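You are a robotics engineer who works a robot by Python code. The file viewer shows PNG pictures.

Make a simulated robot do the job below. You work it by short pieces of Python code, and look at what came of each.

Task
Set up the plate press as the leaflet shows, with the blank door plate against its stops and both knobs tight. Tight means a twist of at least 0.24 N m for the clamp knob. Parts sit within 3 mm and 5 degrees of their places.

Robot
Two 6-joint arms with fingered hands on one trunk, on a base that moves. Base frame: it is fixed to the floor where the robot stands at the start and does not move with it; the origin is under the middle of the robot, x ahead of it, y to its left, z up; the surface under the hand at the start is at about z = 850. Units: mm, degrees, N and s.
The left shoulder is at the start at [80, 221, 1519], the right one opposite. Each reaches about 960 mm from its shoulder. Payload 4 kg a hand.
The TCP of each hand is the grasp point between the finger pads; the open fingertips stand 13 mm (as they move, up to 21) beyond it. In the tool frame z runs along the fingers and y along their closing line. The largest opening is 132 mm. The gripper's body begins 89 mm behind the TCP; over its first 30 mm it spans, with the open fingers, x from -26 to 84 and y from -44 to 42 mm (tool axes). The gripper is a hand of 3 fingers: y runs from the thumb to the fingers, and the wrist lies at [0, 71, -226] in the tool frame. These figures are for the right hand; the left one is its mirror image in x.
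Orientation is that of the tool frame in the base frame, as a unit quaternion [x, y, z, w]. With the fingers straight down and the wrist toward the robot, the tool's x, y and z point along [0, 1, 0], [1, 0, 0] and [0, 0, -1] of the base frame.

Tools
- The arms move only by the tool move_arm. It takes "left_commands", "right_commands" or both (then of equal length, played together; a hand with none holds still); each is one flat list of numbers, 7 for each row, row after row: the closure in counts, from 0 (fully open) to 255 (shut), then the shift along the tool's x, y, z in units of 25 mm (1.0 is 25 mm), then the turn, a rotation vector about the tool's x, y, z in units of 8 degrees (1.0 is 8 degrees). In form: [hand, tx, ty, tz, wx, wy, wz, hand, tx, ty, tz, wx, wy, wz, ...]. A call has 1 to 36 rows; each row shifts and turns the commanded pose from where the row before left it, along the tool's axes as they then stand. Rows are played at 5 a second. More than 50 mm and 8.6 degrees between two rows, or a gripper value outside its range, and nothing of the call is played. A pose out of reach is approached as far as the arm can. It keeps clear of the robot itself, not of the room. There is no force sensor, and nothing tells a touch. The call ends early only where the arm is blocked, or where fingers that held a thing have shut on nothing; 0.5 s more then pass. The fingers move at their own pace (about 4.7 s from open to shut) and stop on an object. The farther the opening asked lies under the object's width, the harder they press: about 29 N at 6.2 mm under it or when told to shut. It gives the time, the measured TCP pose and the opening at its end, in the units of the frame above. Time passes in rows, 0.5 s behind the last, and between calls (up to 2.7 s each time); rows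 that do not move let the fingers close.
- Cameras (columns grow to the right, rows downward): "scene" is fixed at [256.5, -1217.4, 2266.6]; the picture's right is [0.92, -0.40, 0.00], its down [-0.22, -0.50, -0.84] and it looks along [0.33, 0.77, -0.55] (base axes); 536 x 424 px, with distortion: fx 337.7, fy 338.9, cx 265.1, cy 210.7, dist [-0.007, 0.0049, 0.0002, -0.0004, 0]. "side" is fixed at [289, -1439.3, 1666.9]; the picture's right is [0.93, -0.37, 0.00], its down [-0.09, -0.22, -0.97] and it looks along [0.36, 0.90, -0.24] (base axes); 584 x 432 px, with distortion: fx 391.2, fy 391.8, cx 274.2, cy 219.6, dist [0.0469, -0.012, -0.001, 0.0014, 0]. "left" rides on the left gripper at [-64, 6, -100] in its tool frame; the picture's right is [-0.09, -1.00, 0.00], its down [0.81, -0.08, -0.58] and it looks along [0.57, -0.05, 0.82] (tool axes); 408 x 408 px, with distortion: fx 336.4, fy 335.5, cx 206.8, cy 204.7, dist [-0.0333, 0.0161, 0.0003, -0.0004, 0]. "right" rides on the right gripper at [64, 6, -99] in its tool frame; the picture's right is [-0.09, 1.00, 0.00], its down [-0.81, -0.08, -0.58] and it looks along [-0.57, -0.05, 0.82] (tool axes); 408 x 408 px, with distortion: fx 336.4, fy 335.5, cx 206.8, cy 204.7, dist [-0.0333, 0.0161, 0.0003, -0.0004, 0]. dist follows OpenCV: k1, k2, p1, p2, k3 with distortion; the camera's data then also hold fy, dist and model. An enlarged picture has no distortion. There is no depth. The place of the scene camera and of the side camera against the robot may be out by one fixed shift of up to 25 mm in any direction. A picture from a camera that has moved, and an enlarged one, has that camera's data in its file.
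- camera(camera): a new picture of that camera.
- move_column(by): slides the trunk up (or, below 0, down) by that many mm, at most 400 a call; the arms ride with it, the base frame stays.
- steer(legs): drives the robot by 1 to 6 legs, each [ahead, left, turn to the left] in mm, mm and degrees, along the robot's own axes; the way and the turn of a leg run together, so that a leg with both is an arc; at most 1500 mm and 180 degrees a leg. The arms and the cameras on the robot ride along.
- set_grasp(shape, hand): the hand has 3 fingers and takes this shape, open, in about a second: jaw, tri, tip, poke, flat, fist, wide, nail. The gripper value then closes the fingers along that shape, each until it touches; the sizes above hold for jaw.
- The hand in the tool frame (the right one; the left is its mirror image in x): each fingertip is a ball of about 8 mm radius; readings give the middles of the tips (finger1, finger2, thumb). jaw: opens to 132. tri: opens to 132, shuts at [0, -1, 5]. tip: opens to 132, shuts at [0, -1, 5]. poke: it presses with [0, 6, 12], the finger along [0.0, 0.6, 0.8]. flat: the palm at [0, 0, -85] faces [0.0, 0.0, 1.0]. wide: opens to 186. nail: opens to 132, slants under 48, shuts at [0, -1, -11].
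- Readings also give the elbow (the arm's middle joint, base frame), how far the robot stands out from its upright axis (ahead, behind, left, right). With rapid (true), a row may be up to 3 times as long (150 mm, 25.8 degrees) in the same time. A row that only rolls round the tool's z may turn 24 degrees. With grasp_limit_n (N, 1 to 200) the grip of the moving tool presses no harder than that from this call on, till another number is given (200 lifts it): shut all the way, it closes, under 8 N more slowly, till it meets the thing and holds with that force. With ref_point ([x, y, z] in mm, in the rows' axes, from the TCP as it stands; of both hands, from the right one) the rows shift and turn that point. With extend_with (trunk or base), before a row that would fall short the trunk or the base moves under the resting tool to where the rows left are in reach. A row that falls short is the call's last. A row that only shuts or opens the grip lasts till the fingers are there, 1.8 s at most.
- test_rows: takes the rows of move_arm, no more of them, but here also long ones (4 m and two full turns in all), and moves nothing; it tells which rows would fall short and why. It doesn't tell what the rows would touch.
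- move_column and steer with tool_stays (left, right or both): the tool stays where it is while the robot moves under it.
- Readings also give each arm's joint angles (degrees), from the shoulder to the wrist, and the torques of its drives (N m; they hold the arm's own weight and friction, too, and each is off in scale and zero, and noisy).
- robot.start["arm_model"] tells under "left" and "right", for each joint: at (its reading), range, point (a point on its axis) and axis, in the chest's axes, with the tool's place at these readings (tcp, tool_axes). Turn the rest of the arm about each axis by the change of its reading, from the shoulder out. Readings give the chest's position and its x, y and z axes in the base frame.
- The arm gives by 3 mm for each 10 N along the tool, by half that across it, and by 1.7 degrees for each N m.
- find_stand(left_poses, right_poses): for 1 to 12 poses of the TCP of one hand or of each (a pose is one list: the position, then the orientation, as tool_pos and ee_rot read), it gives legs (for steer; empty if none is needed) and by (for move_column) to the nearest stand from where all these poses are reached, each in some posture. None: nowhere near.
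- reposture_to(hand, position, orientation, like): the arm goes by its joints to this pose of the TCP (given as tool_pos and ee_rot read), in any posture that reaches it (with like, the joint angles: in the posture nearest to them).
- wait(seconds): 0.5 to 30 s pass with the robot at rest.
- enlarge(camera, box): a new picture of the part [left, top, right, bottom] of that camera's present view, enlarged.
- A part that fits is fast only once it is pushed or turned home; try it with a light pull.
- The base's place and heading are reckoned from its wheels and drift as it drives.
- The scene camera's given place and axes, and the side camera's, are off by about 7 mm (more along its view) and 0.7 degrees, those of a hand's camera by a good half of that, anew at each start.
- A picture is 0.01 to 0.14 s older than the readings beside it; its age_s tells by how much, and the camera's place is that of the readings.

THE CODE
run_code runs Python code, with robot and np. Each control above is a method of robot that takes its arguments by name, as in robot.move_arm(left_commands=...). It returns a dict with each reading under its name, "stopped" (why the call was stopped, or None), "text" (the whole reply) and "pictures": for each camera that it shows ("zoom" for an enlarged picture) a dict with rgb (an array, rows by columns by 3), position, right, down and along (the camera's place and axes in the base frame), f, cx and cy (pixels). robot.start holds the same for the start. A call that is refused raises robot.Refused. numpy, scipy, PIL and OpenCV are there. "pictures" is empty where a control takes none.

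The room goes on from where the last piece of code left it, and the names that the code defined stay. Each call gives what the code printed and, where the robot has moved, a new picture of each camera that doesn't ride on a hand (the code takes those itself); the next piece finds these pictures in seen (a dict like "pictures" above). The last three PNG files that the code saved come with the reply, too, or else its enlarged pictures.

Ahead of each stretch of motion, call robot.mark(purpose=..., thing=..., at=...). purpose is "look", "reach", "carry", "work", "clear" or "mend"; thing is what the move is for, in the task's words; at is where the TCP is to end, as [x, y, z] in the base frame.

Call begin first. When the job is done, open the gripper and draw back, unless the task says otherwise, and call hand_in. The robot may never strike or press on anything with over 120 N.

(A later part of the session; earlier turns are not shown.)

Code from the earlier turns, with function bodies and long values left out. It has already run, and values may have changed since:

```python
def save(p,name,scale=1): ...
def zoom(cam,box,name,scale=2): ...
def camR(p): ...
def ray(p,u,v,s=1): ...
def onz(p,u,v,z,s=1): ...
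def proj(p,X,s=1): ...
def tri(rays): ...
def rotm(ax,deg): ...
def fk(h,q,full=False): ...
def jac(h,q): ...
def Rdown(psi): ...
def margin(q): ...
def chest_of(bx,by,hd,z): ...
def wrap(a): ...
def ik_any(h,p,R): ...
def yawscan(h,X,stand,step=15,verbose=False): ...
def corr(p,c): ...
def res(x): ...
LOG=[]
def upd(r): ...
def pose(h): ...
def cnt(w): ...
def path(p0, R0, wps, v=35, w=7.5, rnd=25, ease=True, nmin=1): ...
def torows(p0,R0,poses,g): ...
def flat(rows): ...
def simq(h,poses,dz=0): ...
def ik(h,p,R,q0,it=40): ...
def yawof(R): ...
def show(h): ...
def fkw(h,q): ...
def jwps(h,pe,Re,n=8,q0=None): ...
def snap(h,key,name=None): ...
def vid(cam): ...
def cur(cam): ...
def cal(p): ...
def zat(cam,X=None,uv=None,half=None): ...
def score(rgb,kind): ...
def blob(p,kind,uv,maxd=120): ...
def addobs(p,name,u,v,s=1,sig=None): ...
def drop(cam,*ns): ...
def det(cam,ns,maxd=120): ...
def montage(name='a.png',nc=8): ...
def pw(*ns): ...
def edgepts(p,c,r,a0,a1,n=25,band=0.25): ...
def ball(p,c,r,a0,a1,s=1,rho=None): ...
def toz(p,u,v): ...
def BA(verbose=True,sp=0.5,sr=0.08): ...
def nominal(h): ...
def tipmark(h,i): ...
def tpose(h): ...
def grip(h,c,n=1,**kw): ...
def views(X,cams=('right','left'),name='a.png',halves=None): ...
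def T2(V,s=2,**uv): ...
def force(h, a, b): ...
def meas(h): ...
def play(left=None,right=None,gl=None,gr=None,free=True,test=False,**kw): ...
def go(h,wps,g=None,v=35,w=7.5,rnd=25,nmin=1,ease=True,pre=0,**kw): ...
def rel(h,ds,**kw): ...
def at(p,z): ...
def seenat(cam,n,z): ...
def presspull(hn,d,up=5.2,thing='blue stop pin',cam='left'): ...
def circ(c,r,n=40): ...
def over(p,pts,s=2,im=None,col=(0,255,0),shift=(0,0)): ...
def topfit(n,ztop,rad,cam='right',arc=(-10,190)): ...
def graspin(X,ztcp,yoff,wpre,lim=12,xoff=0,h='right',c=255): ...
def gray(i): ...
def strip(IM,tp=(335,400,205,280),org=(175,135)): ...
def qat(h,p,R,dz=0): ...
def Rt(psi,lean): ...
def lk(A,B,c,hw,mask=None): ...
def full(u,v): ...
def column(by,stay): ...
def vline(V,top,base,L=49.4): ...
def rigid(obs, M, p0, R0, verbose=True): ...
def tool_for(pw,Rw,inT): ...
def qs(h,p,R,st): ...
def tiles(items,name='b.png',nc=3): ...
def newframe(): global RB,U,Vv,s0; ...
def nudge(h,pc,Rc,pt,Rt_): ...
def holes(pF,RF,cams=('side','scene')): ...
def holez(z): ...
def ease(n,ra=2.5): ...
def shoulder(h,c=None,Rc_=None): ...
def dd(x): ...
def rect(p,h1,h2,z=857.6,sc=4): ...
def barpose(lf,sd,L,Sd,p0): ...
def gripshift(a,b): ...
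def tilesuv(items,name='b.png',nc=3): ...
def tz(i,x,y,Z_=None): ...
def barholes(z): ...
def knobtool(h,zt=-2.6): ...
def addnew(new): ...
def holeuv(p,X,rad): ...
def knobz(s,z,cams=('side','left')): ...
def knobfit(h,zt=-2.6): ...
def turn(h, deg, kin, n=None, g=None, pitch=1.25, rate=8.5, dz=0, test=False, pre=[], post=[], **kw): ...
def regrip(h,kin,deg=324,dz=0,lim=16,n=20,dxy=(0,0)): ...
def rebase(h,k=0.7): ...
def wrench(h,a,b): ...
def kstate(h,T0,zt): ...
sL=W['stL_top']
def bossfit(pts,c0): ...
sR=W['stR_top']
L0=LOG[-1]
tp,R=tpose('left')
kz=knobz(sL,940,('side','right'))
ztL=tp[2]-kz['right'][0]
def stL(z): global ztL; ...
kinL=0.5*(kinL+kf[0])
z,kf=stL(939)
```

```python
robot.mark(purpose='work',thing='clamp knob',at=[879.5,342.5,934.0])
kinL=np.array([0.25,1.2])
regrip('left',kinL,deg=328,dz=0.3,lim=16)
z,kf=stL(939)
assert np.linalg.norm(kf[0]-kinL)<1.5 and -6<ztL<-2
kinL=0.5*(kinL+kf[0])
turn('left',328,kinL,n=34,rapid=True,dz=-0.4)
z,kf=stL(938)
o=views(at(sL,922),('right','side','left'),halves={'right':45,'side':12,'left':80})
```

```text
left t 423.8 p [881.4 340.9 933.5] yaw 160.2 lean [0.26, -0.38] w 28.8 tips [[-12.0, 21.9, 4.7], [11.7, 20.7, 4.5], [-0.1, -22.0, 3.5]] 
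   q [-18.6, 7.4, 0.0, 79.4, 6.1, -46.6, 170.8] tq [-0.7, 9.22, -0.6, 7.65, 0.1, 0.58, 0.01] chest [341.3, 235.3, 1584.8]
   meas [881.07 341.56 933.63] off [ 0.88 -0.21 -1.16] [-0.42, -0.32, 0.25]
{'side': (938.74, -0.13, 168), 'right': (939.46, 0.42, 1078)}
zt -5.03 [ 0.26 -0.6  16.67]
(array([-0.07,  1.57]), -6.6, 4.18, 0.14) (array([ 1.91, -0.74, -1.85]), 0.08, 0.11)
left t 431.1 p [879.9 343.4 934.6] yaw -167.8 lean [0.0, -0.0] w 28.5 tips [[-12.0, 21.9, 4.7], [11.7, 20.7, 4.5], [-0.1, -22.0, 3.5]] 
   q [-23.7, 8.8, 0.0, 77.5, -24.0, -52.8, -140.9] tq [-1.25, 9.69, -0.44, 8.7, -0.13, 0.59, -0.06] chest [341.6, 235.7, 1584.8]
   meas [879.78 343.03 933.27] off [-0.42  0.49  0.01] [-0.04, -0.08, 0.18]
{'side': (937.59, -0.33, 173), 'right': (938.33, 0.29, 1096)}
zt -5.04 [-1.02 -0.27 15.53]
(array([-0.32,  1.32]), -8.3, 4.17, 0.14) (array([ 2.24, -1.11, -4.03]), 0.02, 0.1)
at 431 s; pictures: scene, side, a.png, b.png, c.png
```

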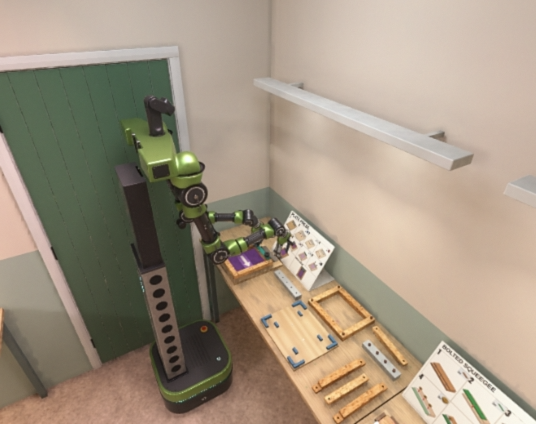

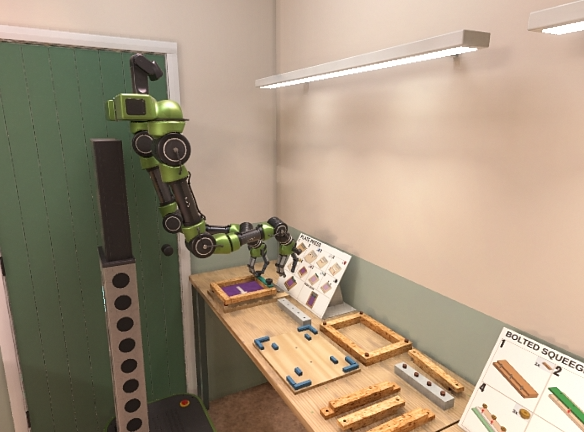

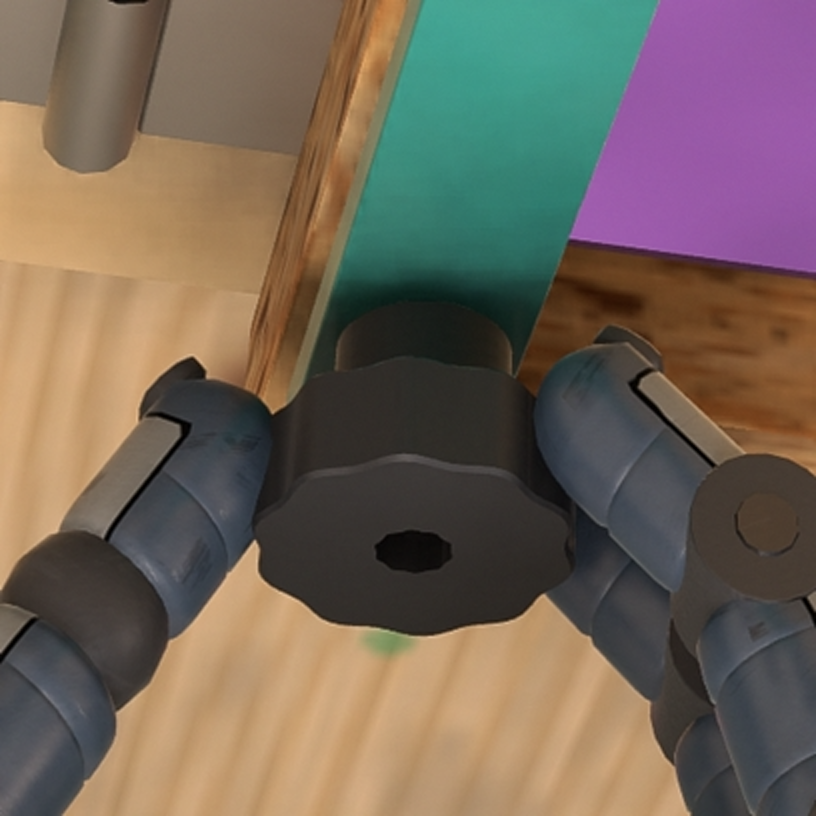

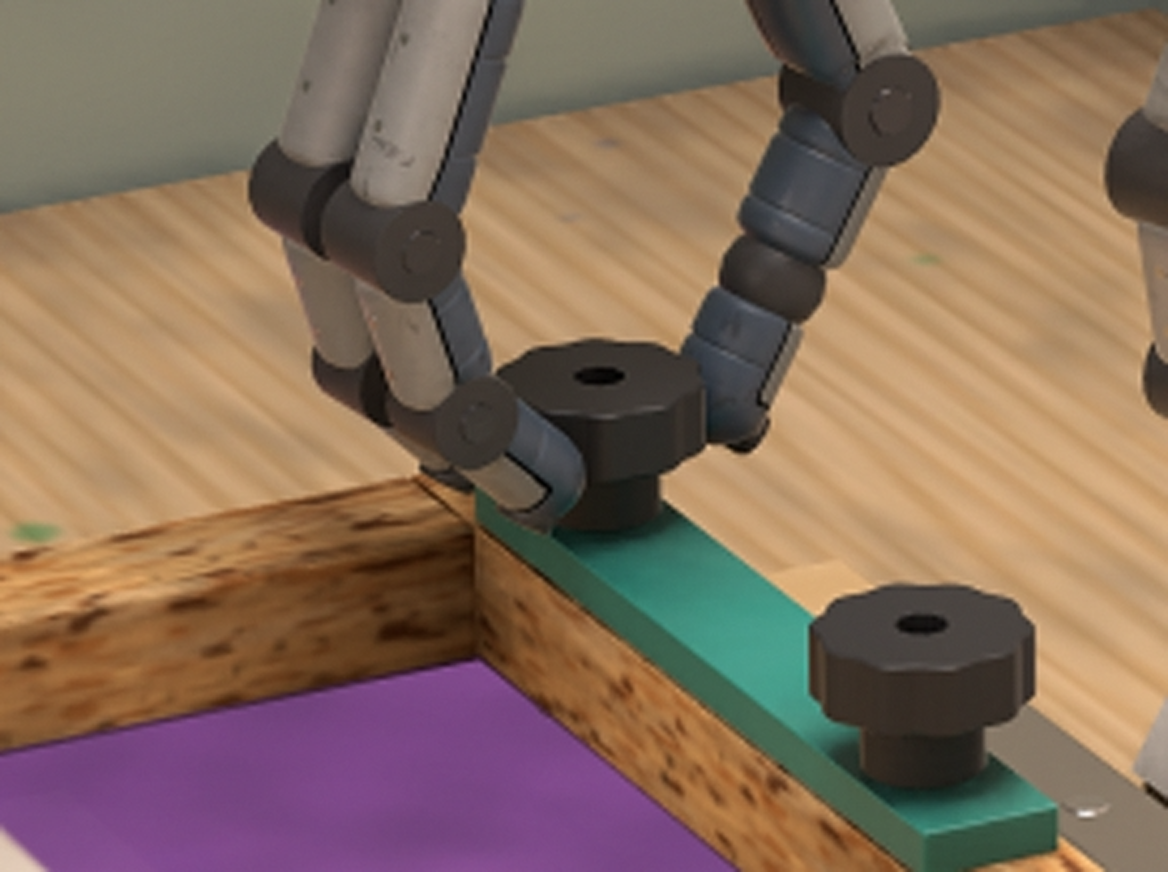

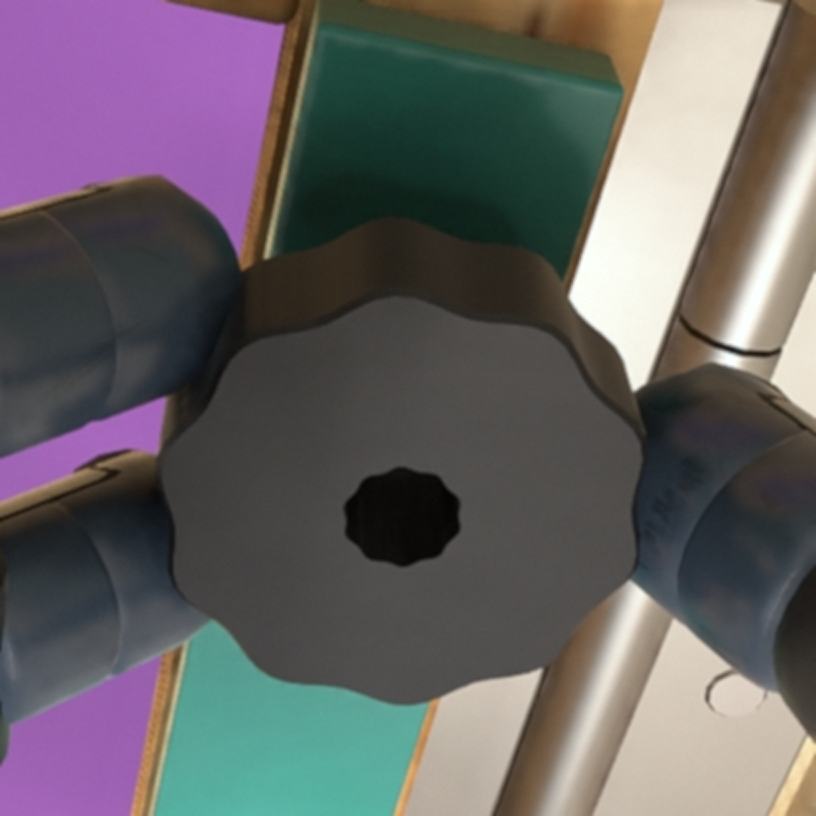

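```python
robot.mark(purpose='work',thing='clamp knob',at=[879.5,342.5,933.5])
kinL=np.array([0.1,1.3])
regrip('left',kinL,deg=259,dz=0.7,lim=200,n=17)
z,kf=stL(938)
assert np.linalg.norm(kf[0]-kinL)<2 and -6<ztL<-2
kinL=0.5*(kinL+kf[0])
turn('left',140,kinL,dz=-0.2)
z,kf=stL(937)
o=views(at(sL,922),('right','side','left'),halves={'right':45,'side':12,'left':80})
```

```text
left t 437.4 p [878.2 340.5 933.9] yaw 91.0 lean [0.34, 0.12] w 28.7 tips [[-12.0, 21.9, 4.7], [11.4, 22.4, 5.1], [0.7, -20.7, 2.9]] 
   q [-11.8, 16.7, 0.0, 66.8, 40.2, -80.0, 91.1] tq [1.25, 12.25, -0.34, 8.43, 0.41, 0.11, -0.04] chest [341.4, 235.3, 1584.8]
   meas [878.26 340.11 933.83] off [-0.81 -0.76 -0.13] [0.05, -0.27, 0.11]
{'side': (937.58, 0.44, 145), 'right': (938.47, -1.39, 576)}
zt -3.79 [-1.26 -1.51 15.52]
(array([0.49, 1.91]), -1.5, 4.24, 0.14) (array([  2.54,  -2.31, -10.05]), 0.38, 0.09)
left t 441.8 p [878.2 343.5 933.4] yaw -48.8 lean [0.12, -0.32] w 28.2 tips [[-12.0, 21.9, 4.7], [11.5, 21.8, 4.3], [0.2, -22.3, 3.3]] 
   q [-23.6, 32.3, 0.0, 42.3, -20.2, -108.8, -31.4] tq [-1.77, 15.11, -0.34, 8.29, -0.41, -0.52, 0.09] chest [342.8, 236.4, 1585.7]
   meas [877.9  343.45 933.15] off [ 0.43 -0.05 -0.13] [-0.23, -0.13, 0.24]
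{'side': (937.04, -0.1, 172), 'right': (937.22, 6.02, 3791)}
zt -4.03 [-0.39 -0.26 14.99]
(array([-0.26,  1.29]), -4.0, 4.22, 0.14) (array([  2.73,  -1.33, -12.24]), -0.11, 0.1)
at 442 s; pictures: scene, side, a.png, b.png, c.png
```

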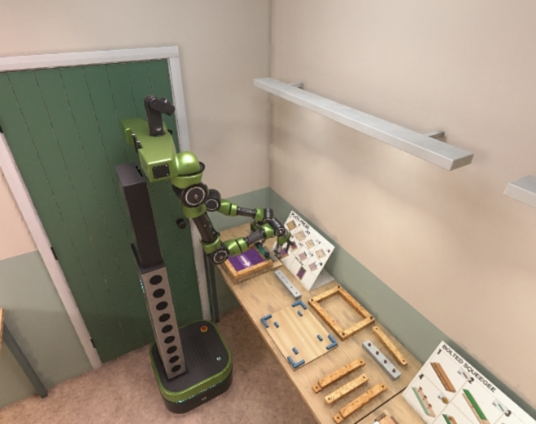

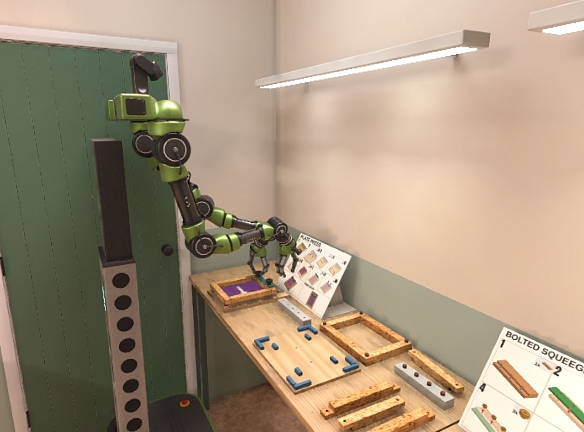

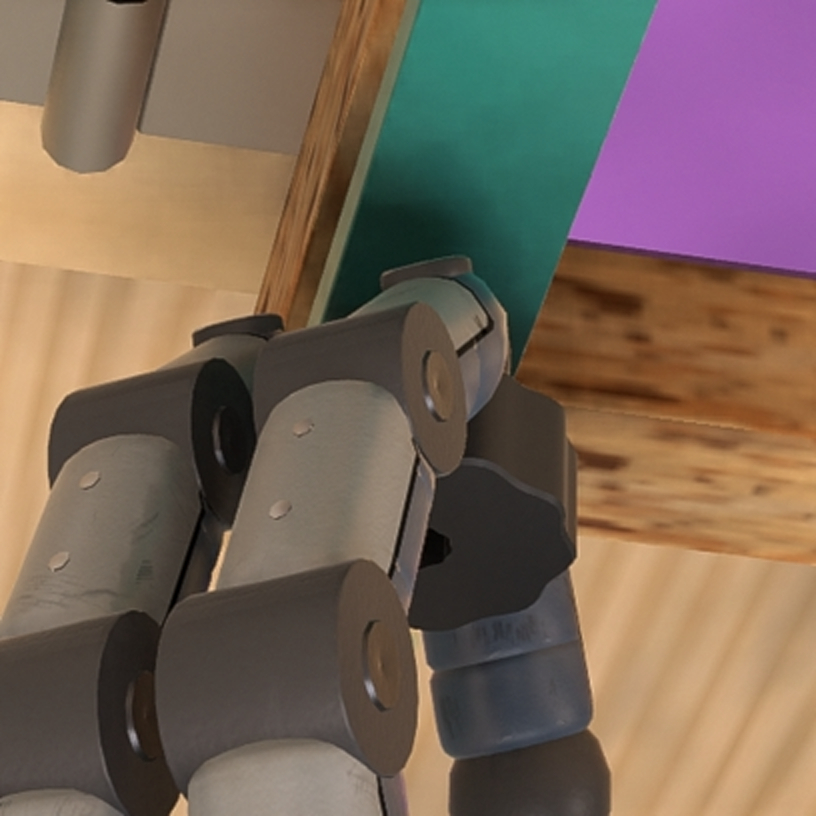

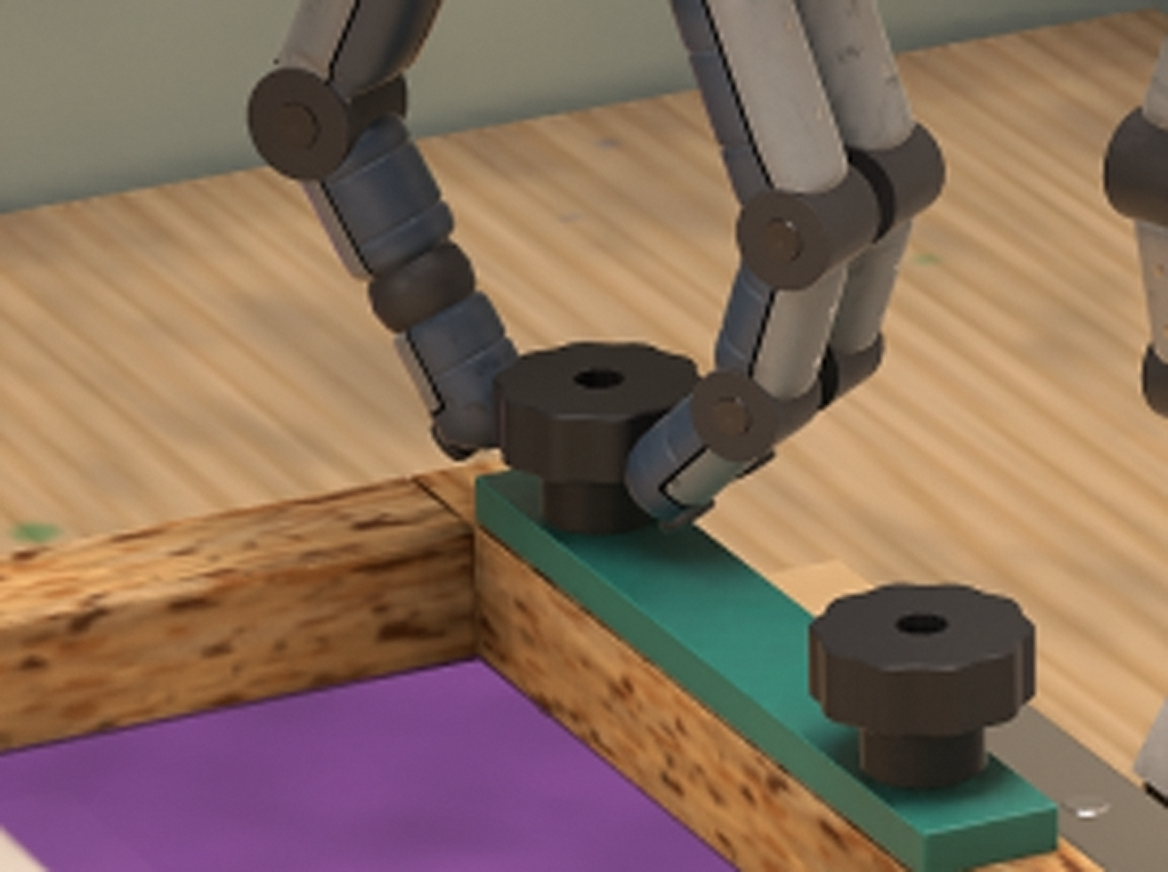

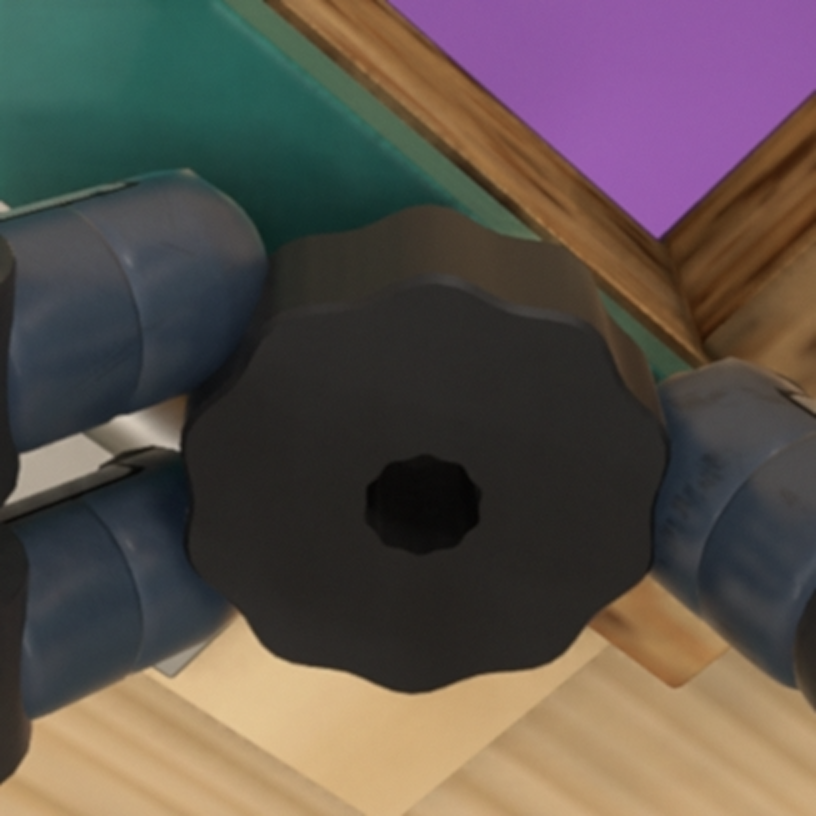

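```python
T0=dict(log=LOG[-1],yaw=yawof(meas('left')[1]),kf=knobfit('left',ztL)); print(T0['kf'])
kinL=np.array([0.0,1.4]); prev=0
for i in range(3):
    turn('left',12,kinL,n=3)
    dh,dphi=kstate('left',T0,ztL); print(knobz(sL,937,('side',)))
    if dphi-prev<-2.0: break
    prev=dphi
o=views(at(sL,922),('side','left'),halves={'right':45,'side':12,'left':80})
```

```text
(array([-0.26,  1.29]), -4.0, 4.22, 0.14)
left t 442.9 p [878.7 343.5 933.4] yaw -60.8 lean [0.0, 0.0] w 28.4 tips [[-12.0, 21.9, 4.7], [11.5, 21.8, 4.3], [0.2, -22.3, 3.3]] 
   q [-24.8, 30.4, 0.0, 45.5, -26.3, -106.1, -42.0] tq [-1.45, 14.73, -0.51, 7.9, -0.75, -0.43, 0.12] chest [341.5, 234.7, 1584.9]
   meas [877.78 343.76 932.98] off [ 0.07  0.1  -0.25] [0.09, -0.02, 0.17]
   hand turned 12.07  knob-hand -0.1  knob turned 12.0 centre [-0.27  1.16] (array([-0.52, -1.37,  0.83]), 0.1, 0.09)
{'side': (937.05, -0.11, 164)}
left t 444.6 p [879.5 343.3 933.3] yaw -72.9 lean [0.18, -0.44] w 28.4 tips [[-12.0, 21.9, 4.7], [11.5, 21.8, 4.3], [0.2, -22.3, 3.3]] 
   q [-25.8, 27.6, 0.0, 50.3, -31.2, -102.3, -52.6] tq [-1.59, 14.26, -0.83, 8.59, -0.7, -0.09, 0.09] chest [341.4, 235.0, 1584.9]
   meas [879.2  343.9  933.21] off [1.21 0.12 0.02] [-0.32, -0.2, 0.16]
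   hand turned 24.09  knob-hand 0.0  knob turned 24.1 centre [-0.36  1.18] (array([-1.56, -0.89,  1.77]), 0.21, 0.09)
{'side': (937.01, -0.18, 170)}
left t 445.7 p [879.8 343.3 933.3] yaw -84.8 lean [-0.22, -0.24] w 28.3 tips [[-12.0, 21.9, 4.7], [11.5, 21.8, 4.3], [0.2, -22.3, 3.3]] 
   q [-26.6, 25.1, 0.0, 54.2, -35.4, -97.8, -62.8] tq [-0.85, 13.82, -0.25, 8.87, -0.87, -0.15, 0.1] chest [341.5, 234.7, 1584.9]
   meas [878.55 343.5  933.22] off [ 0.28 -0.33  0.08] [-0.16, 0.12, 0.16]
   hand turned 36.09  knob-hand -0.1  knob turned 36.0 centre [-0.42  1.25] (array([-1.7 , -1.81,  1.79]), 0.21, 0.09)
{'side': (936.91, 5.74, 673)}
at 446 s; pictures: scene, side, a.png, b.png
```

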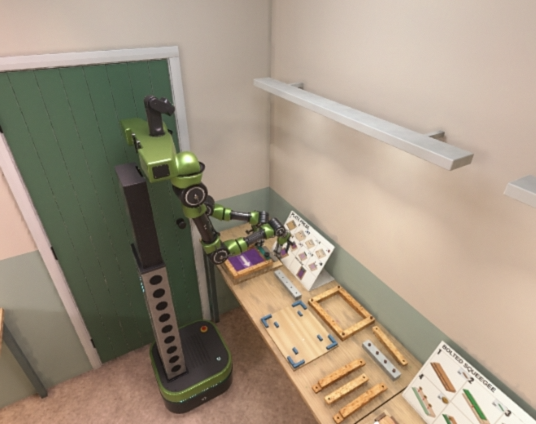

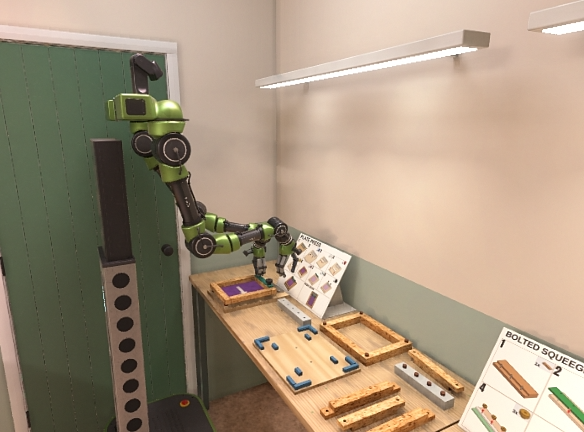

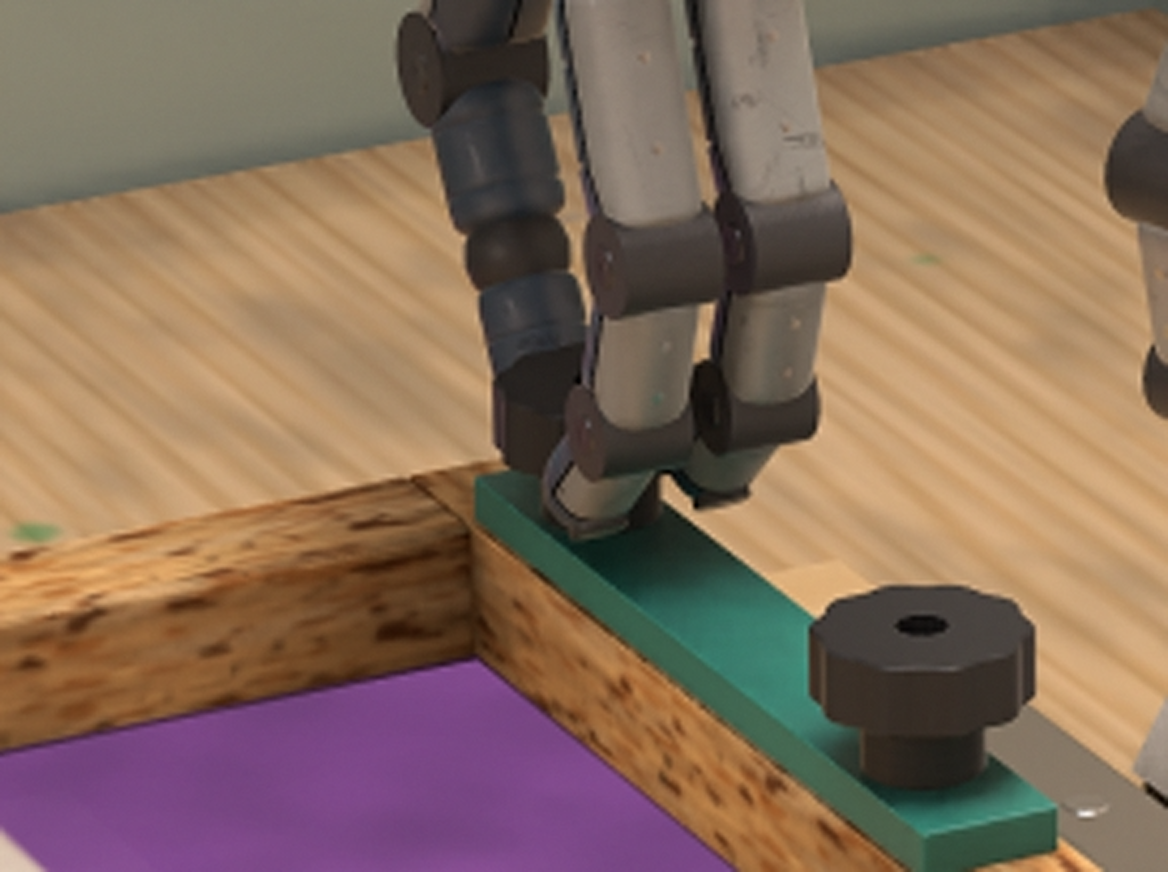

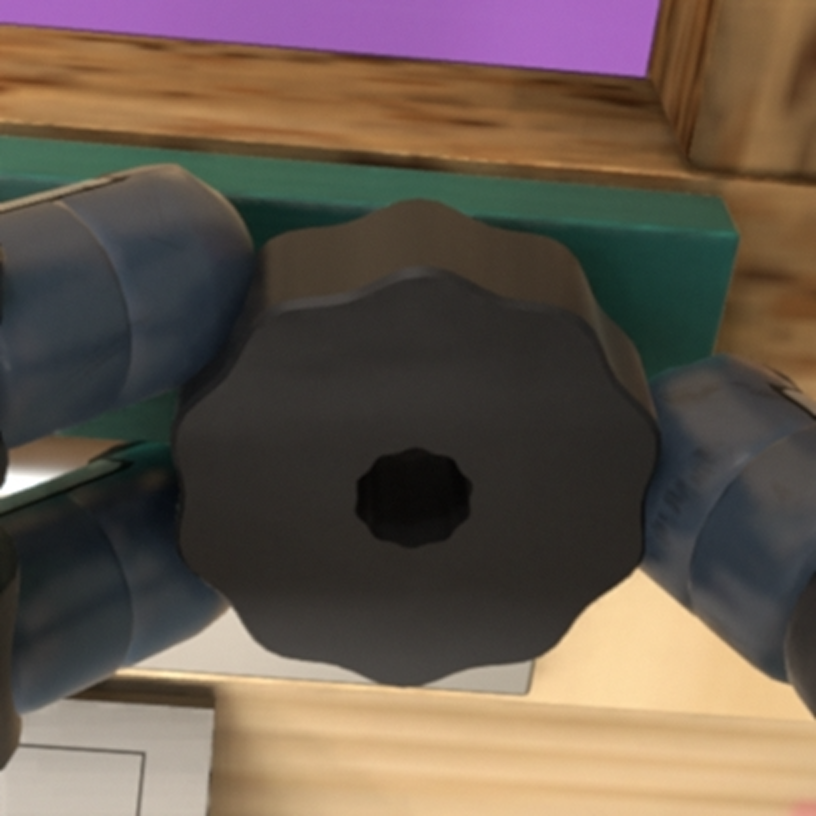

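```python
T1=dict(log=LOG[-1],yaw=yawof(meas('left')[1]),kf=knobfit('left',ztL)); print(T1['kf'])
prev=0
for i in range(4):
    turn('left',14,kinL,n=3)
    dh,dphi=kstate('left',T1,ztL); print(knobz(sL,937,('side',)))
    if dphi-prev<-1.2: break
    prev=dphi
o=views(at(sL,922),('side','left'),halves={'right':45,'side':12,'left':80})
```

```text
(array([-0.42,  1.25]), -4.1, 4.21, 0.14)
left t 447.4 p [880.6 342.8 933.9] yaw -98.4 lean [-0.12, -0.11] w 28.3 tips [[-12.0, 21.9, 4.7], [11.4, 20.3, 5.0], [0.2, -22.3, 3.3]] 
   q [-27.4, 21.9, 0.0, 59.3, -38.7, -91.6, -74.0] tq [-0.64, 14.44, -0.14, 9.96, -1.27, -0.42, 0.02] chest [341.9, 234.9, 1584.8]
   meas [879.46 343.29 933.11] off [ 0.85 -0.53  0.02] [-0.09, 0.03, 0.61]
   hand turned 13.55  knob-hand -1.2  knob turned 12.4 centre [-0.52  1.29] (array([ 0.63, -0.98, -3.61]), 0.02, 0.09)
{'side': (936.74, -8.25, 336)}
left t 448.3 p [881.1 342.5 934.2] yaw -112.6 lean [0.25, 0.07] w 28.3 tips [[-12.0, 21.9, 4.7], [11.4, 20.3, 5.0], [0.2, -22.3, 3.3]] 
   q [-27.7, 18.4, 0.0, 64.5, -40.4, -84.0, -85.5] tq [-0.75, 14.71, -0.66, 10.87, -1.67, 0.2, 0.02] chest [342.0, 234.9, 1584.8]
   meas [880.31 343.22 933.32] off [ 1.37 -0.51  0.27] [0.08, -0.34, 0.43]
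   hand turned 27.73  knob-hand -2.3  knob turned 25.4 centre [-0.88  1.34] (array([-1.8 , -1.55, -3.5 ]), 0.26, 0.09)
{'side': (936.67, 1.48, 531)}
left t 449.4 p [881.2 342.7 934.3] yaw -126.6 lean [0.07, -0.14] w 28.2 tips [[-12.0, 21.9, 4.7], [11.4, 20.3, 5.0], [0.2, -21.3, 3.0]] 
   q [-27.4, 15.3, 0.0, 68.9, -39.9, -75.9, -97.4] tq [0.36, 12.84, -0.68, 10.22, -1.5, -0.17, -0.38] chest [341.9, 235.1, 1586.2]
   meas [880.42 343.35 933.92] off [ 1.19 -0.21  0.92] [-0.07, -0.15, 0.43]
   hand turned 41.72  knob-hand -5.0  knob turned 36.7 centre [-0.98  1.37] (array([ 0.3 , -2.5 , -1.93]), 0.41, 0.09)
{'side': (936.77, 9.57, 182)}
at 449 s; pictures: scene, side, a.png, b.png
```

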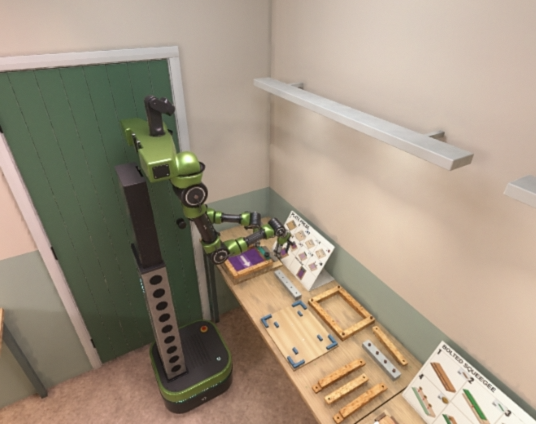

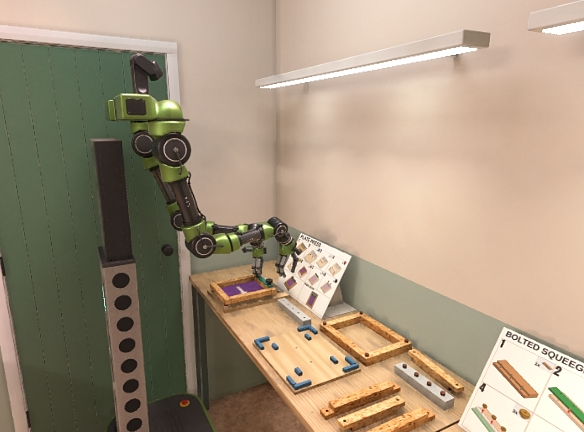

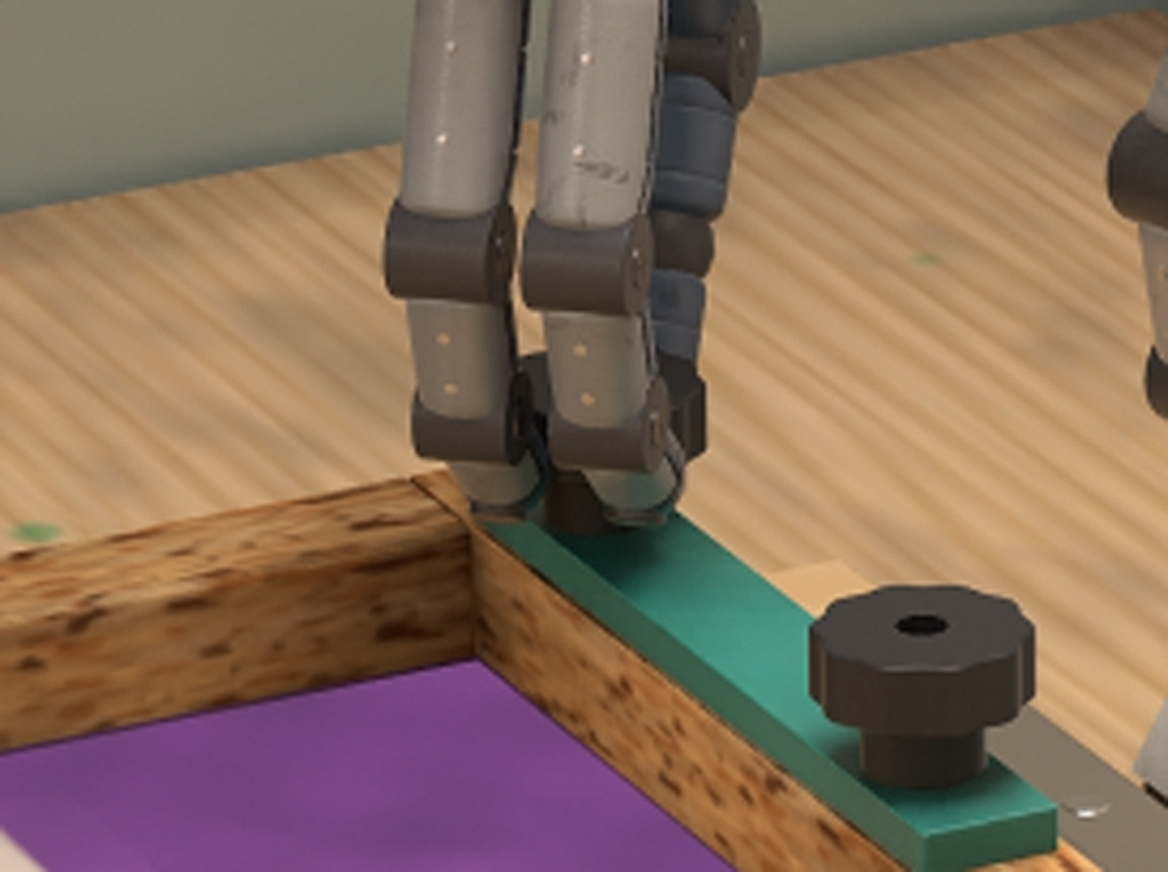

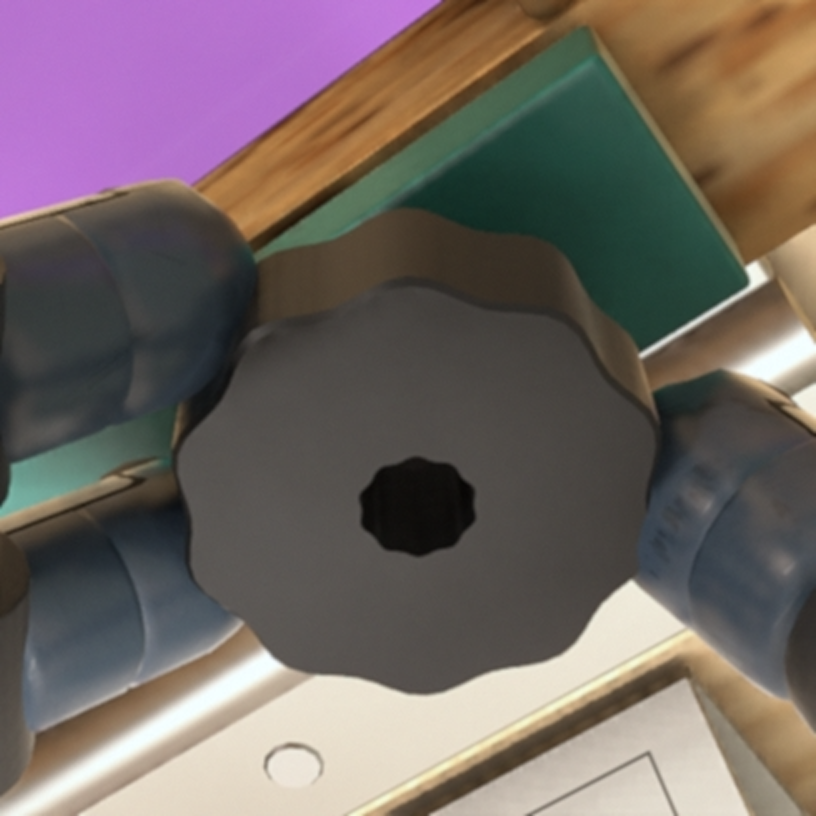

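```python
pk=36.7
for i in range(3):
    turn('left',8,kinL,n=2)
    dh,dphi=kstate('left',T1,ztL); print(knobz(sL,937,('side','right')))
    if dh+dphi-pk<3.0 or dphi<-12: break
    pk=dh+dphi
o=views(at(sL,922),('side','left'),halves={'right':45,'side':12,'left':80})
```

```text
left t 450.1 p [881.4 342.4 934.4] yaw -134.2 lean [0.0, -0.0] w 28.3 tips [[-12.0, 21.9, 4.7], [11.4, 20.3, 5.0], [0.2, -21.3, 3.0]] 
   q [-27.0, 13.9, 0.0, 70.8, -38.8, -71.5, -104.3] tq [0.54, 12.33, -0.26, 10.71, -1.48, -0.06, -0.44] chest [341.9, 235.0, 1586.2]
   meas [880.8  342.95 933.35] off [ 1.41 -0.47  0.38] [0.06, -0.03, 0.8]
   hand turned 49.36  knob-hand -6.3  knob turned 43.1 centre [-1.24  1.41] (array([ 0.04, -2.44, -1.74]), 0.49, 0.09)
{'side': (936.62, -7.24, 458), 'right': (937.54, 0.33, 1073)}
left t 451.1 p [881.  341.2 934.1] yaw -142.3 lean [0.15, 0.05] w 28.3 tips [[-12.0, 21.9, 4.7], [11.4, 20.3, 5.0], [0.2, -21.3, 3.0]] 
   q [-26.5, 12.4, 0.0, 72.8, -36.9, -66.5, -111.8] tq [0.27, 12.42, -0.64, 9.97, -1.49, 0.37, -0.5] chest [341.4, 234.9, 1586.3]
   meas [880.83 341.96 933.91] off [ 1.32 -1.32  0.96] [-0.01, -0.23, 0.69]
   hand turned 57.47  knob-hand -8.8  knob turned 48.7 centre [-1.61  1.5 ] (array([-1.88, -2.35,  0.82]), 0.7, 0.09)
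{'side': (937.15, -2.37, 86), 'right': (937.57, 0.3, 1090)}
left t 451.9 p [881.3 341.  934.1] yaw -150.1 lean [0.0, -0.0] w 28.0 tips [[-12.0, 21.9, 4.7], [11.4, 20.3, 5.0], [0.2, -21.3, 3.0]] 
   q [-25.8, 11.2, 0.0, 74.4, -34.1, -61.9, -119.8] tq [2.22, 11.43, -0.63, 10.53, -1.77, 0.62, -0.63] chest [342.1, 234.3, 1584.4]
   meas [881.09 341.99 933.95] off [ 1.47 -1.12  1.04] [0.03, -0.1, 0.88]
   hand turned 65.28  knob-hand -11.4  knob turned 53.9 centre [-1.72  1.76] (array([-4.23, -3.78,  3.26]), 0.78, 0.1)
{'side': (936.91, -0.47, 169), 'right': (937.38, 0.36, 1092)}
at 452 s; pictures: scene, side, a.png, b.png
```

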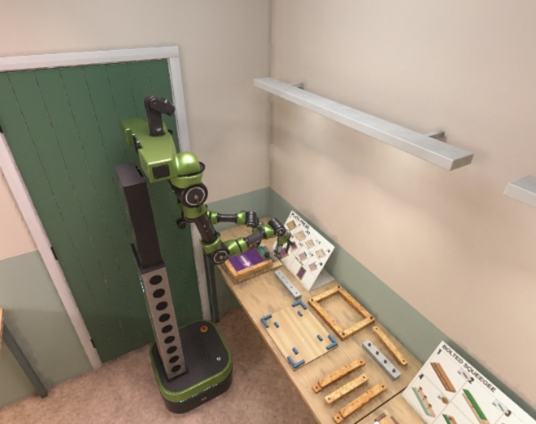

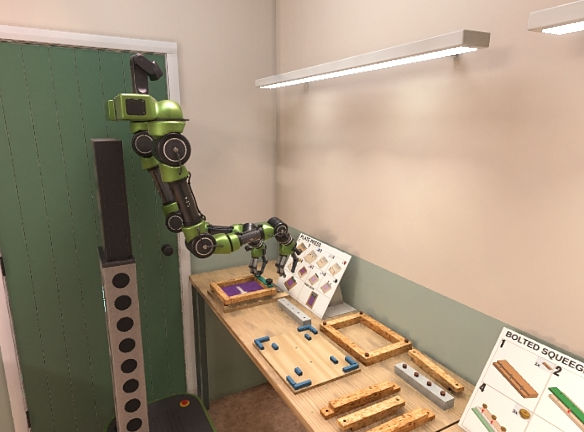

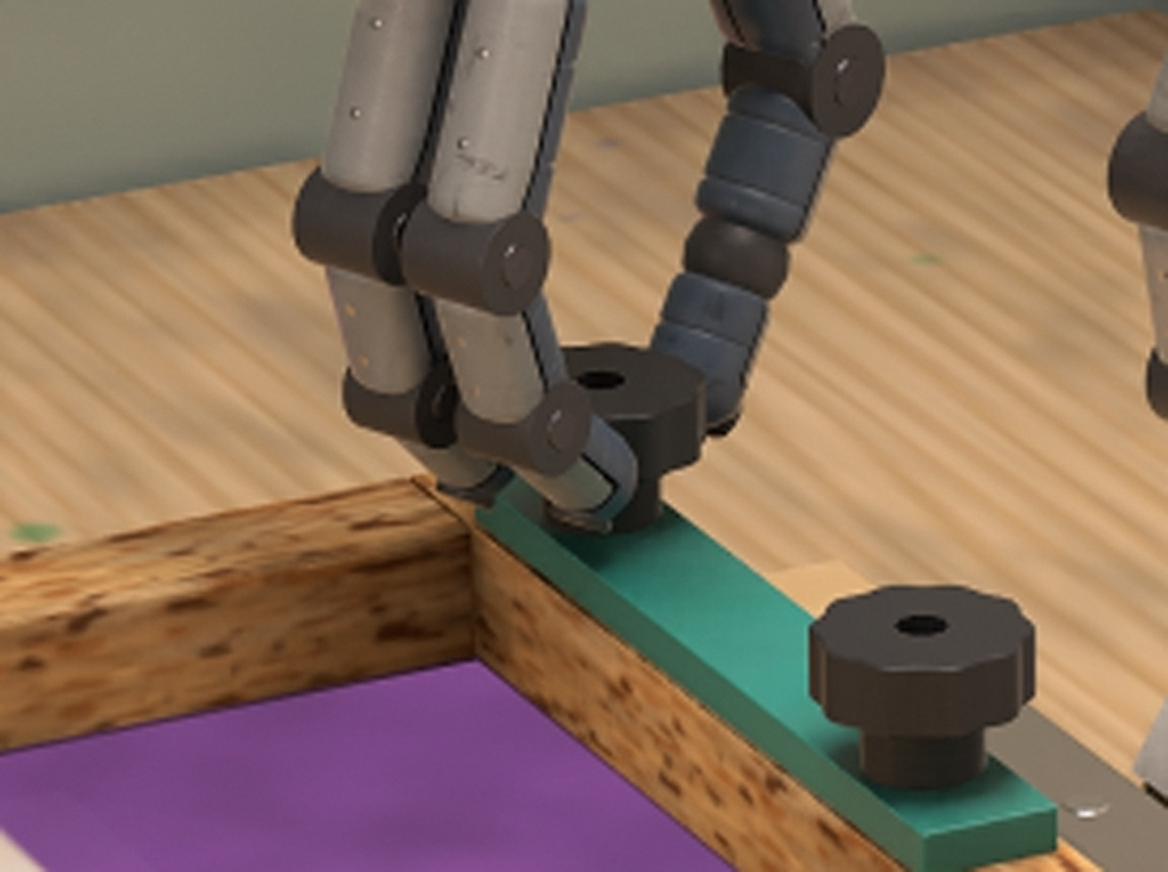

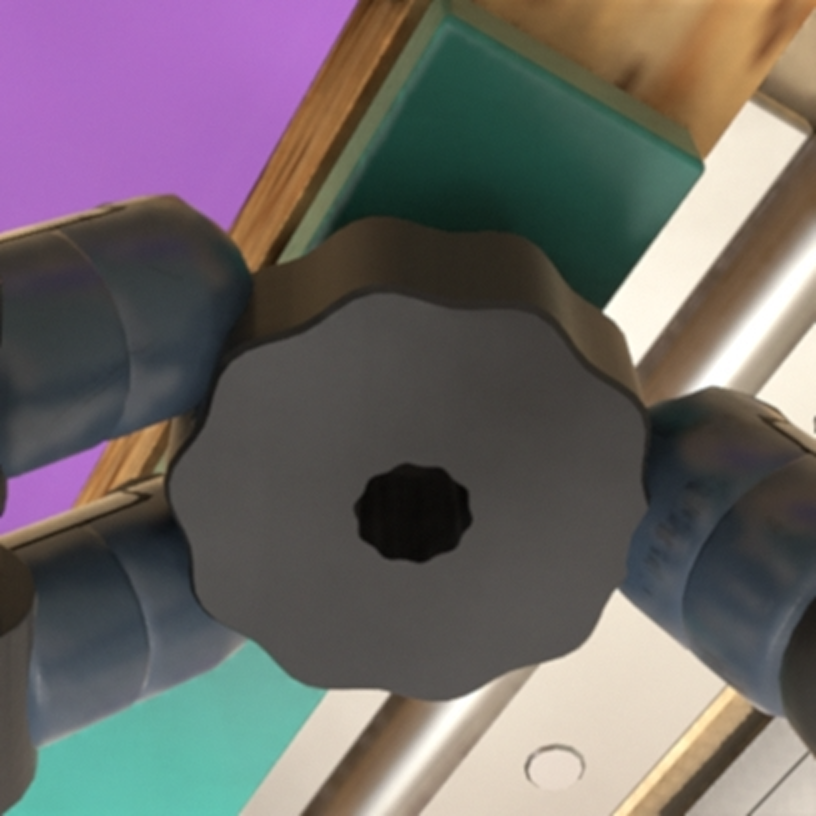

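```python
Lt=LOG[-1]
for l in LOG[-24:]:
    try:
        q=l['left_joint angles']; print(round(l.get('time',0),1) if 'time' in l else '', np.round(q,0), wrench('left',l,Lt))
    except Exception as e: print(e)
print(knobz(sR,937,('side','right')))
```

```text
371.5 [ -8.  33.   0.  49.  14. -44. 159.] (array([-0.8 , -7.15, -5.07]), 0.25, 0.1)
373.1 [ -8.  33.   0.  49.  14. -44. 159.] (array([-1.2 , -7.6 , -4.53]), 0.18, 0.1)
376.7 [ -7.  37.   0.  37.  16. -35. 156.] (array([-2.2 , -7.4 , -2.97]), 0.27, 0.1)
378.1 [ -8.  37.   0.  36.  16. -35. 156.] (array([-2.29, -7.77, -2.59]), 0.19, 0.1)
381.5 [-18.   8.   0.  82.  10. -50. 165.] (array([-0.3 , -7.  , -7.51]), 0.23, 0.1)
383.1 [-18.   8.   0.  79.  10. -48. 165.] (array([-0.41, -7.7 , -8.97]), 0.23, 0.1)
390.4 [ -24.    9.    0.   78.  -24.  -53. -141.] (array([  1.89,  -5.53, -14.11]), 0.26, 0.1)
396.6 [-18.   8.   0.  79.  10. -48. 164.] (array([-0.55, -6.6 , -7.34]), 0.22, 0.1)
403.9 [ -24.    9.    0.   78.  -24.  -53. -141.] (array([-4.16, -4.96, -2.76]), 0.43, 0.1)
410.2 [-18.   7.   0.  80.  10. -48. 164.] (array([-1.84, -6.71, -5.57]), 0.29, 0.1)
417.4 [ -24.    9.    0.   78.  -24.  -53. -140.] (array([ 0.08, -4.93, -8.08]), 0.19, 0.1)
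423.8 [-19.   7.   0.  79.   6. -47. 171.] (array([-1.64, -6.41, -7.07]), 0.28, 0.1)
431.1 [ -24.    9.    0.   78.  -24.  -53. -141.] (array([-2.19, -6.14, -3.91]), 0.23, 0.1)
437.4 [-12.  17.   0.  67.  40. -80.  91.] (array([-4.62, -6.88, -3.14]), 0.44, 0.1)
441.8 [ -24.   32.    0.   42.  -20. -109.  -31.] (array([-7.28, -5.31,  5.46]), 0.81, 0.1)
442.9 [ -25.   30.    0.   46.  -26. -106.  -42.] (array([-5.66, -4.07,  3.98]), 0.86, 0.1)
444.6 [ -26.   28.    0.   50.  -31. -102.  -53.] (array([-4.61, -4.6 ,  3.43]), 0.7, 0.1)
445.7 [-27.  25.   0.  54. -35. -98. -63.] (array([-4.23, -3.78,  3.26]), 0.78, 0.1)
447.4 [-27.  22.   0.  59. -39. -92. -74.] (array([-5.45, -2.53,  7.33]), 0.87, 0.1)
448.3 [-28.  18.   0.  64. -40. -84. -86.] (array([-2.31, -1.97,  6.88]), 0.71, 0.1)
449.4 [-27.  15.   0.  69. -40. -76. -97.] (array([-4.41, -1.23,  5.33]), 0.43, 0.1)
450.1 [ -27.   14.    0.   71.  -39.  -72. -104.] (array([-4.19, -1.32,  5.2 ]), 0.34, 0.1)
451.1 [ -26.   12.    0.   73.  -37.  -66. -112.] (array([-2.13, -1.48,  2.37]), 0.11, 0.1)
451.9 [ -26.   11.    0.   74.  -34.  -62. -120.] (array([0., 0., 0.]), 0.0, 0.1)
{'side': (937.0, 0.07, 200), 'right': (937.87, 0.48, 2234)}
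at 452 s; pictures: 1285_zoom.png, 1286_zoom.png
```

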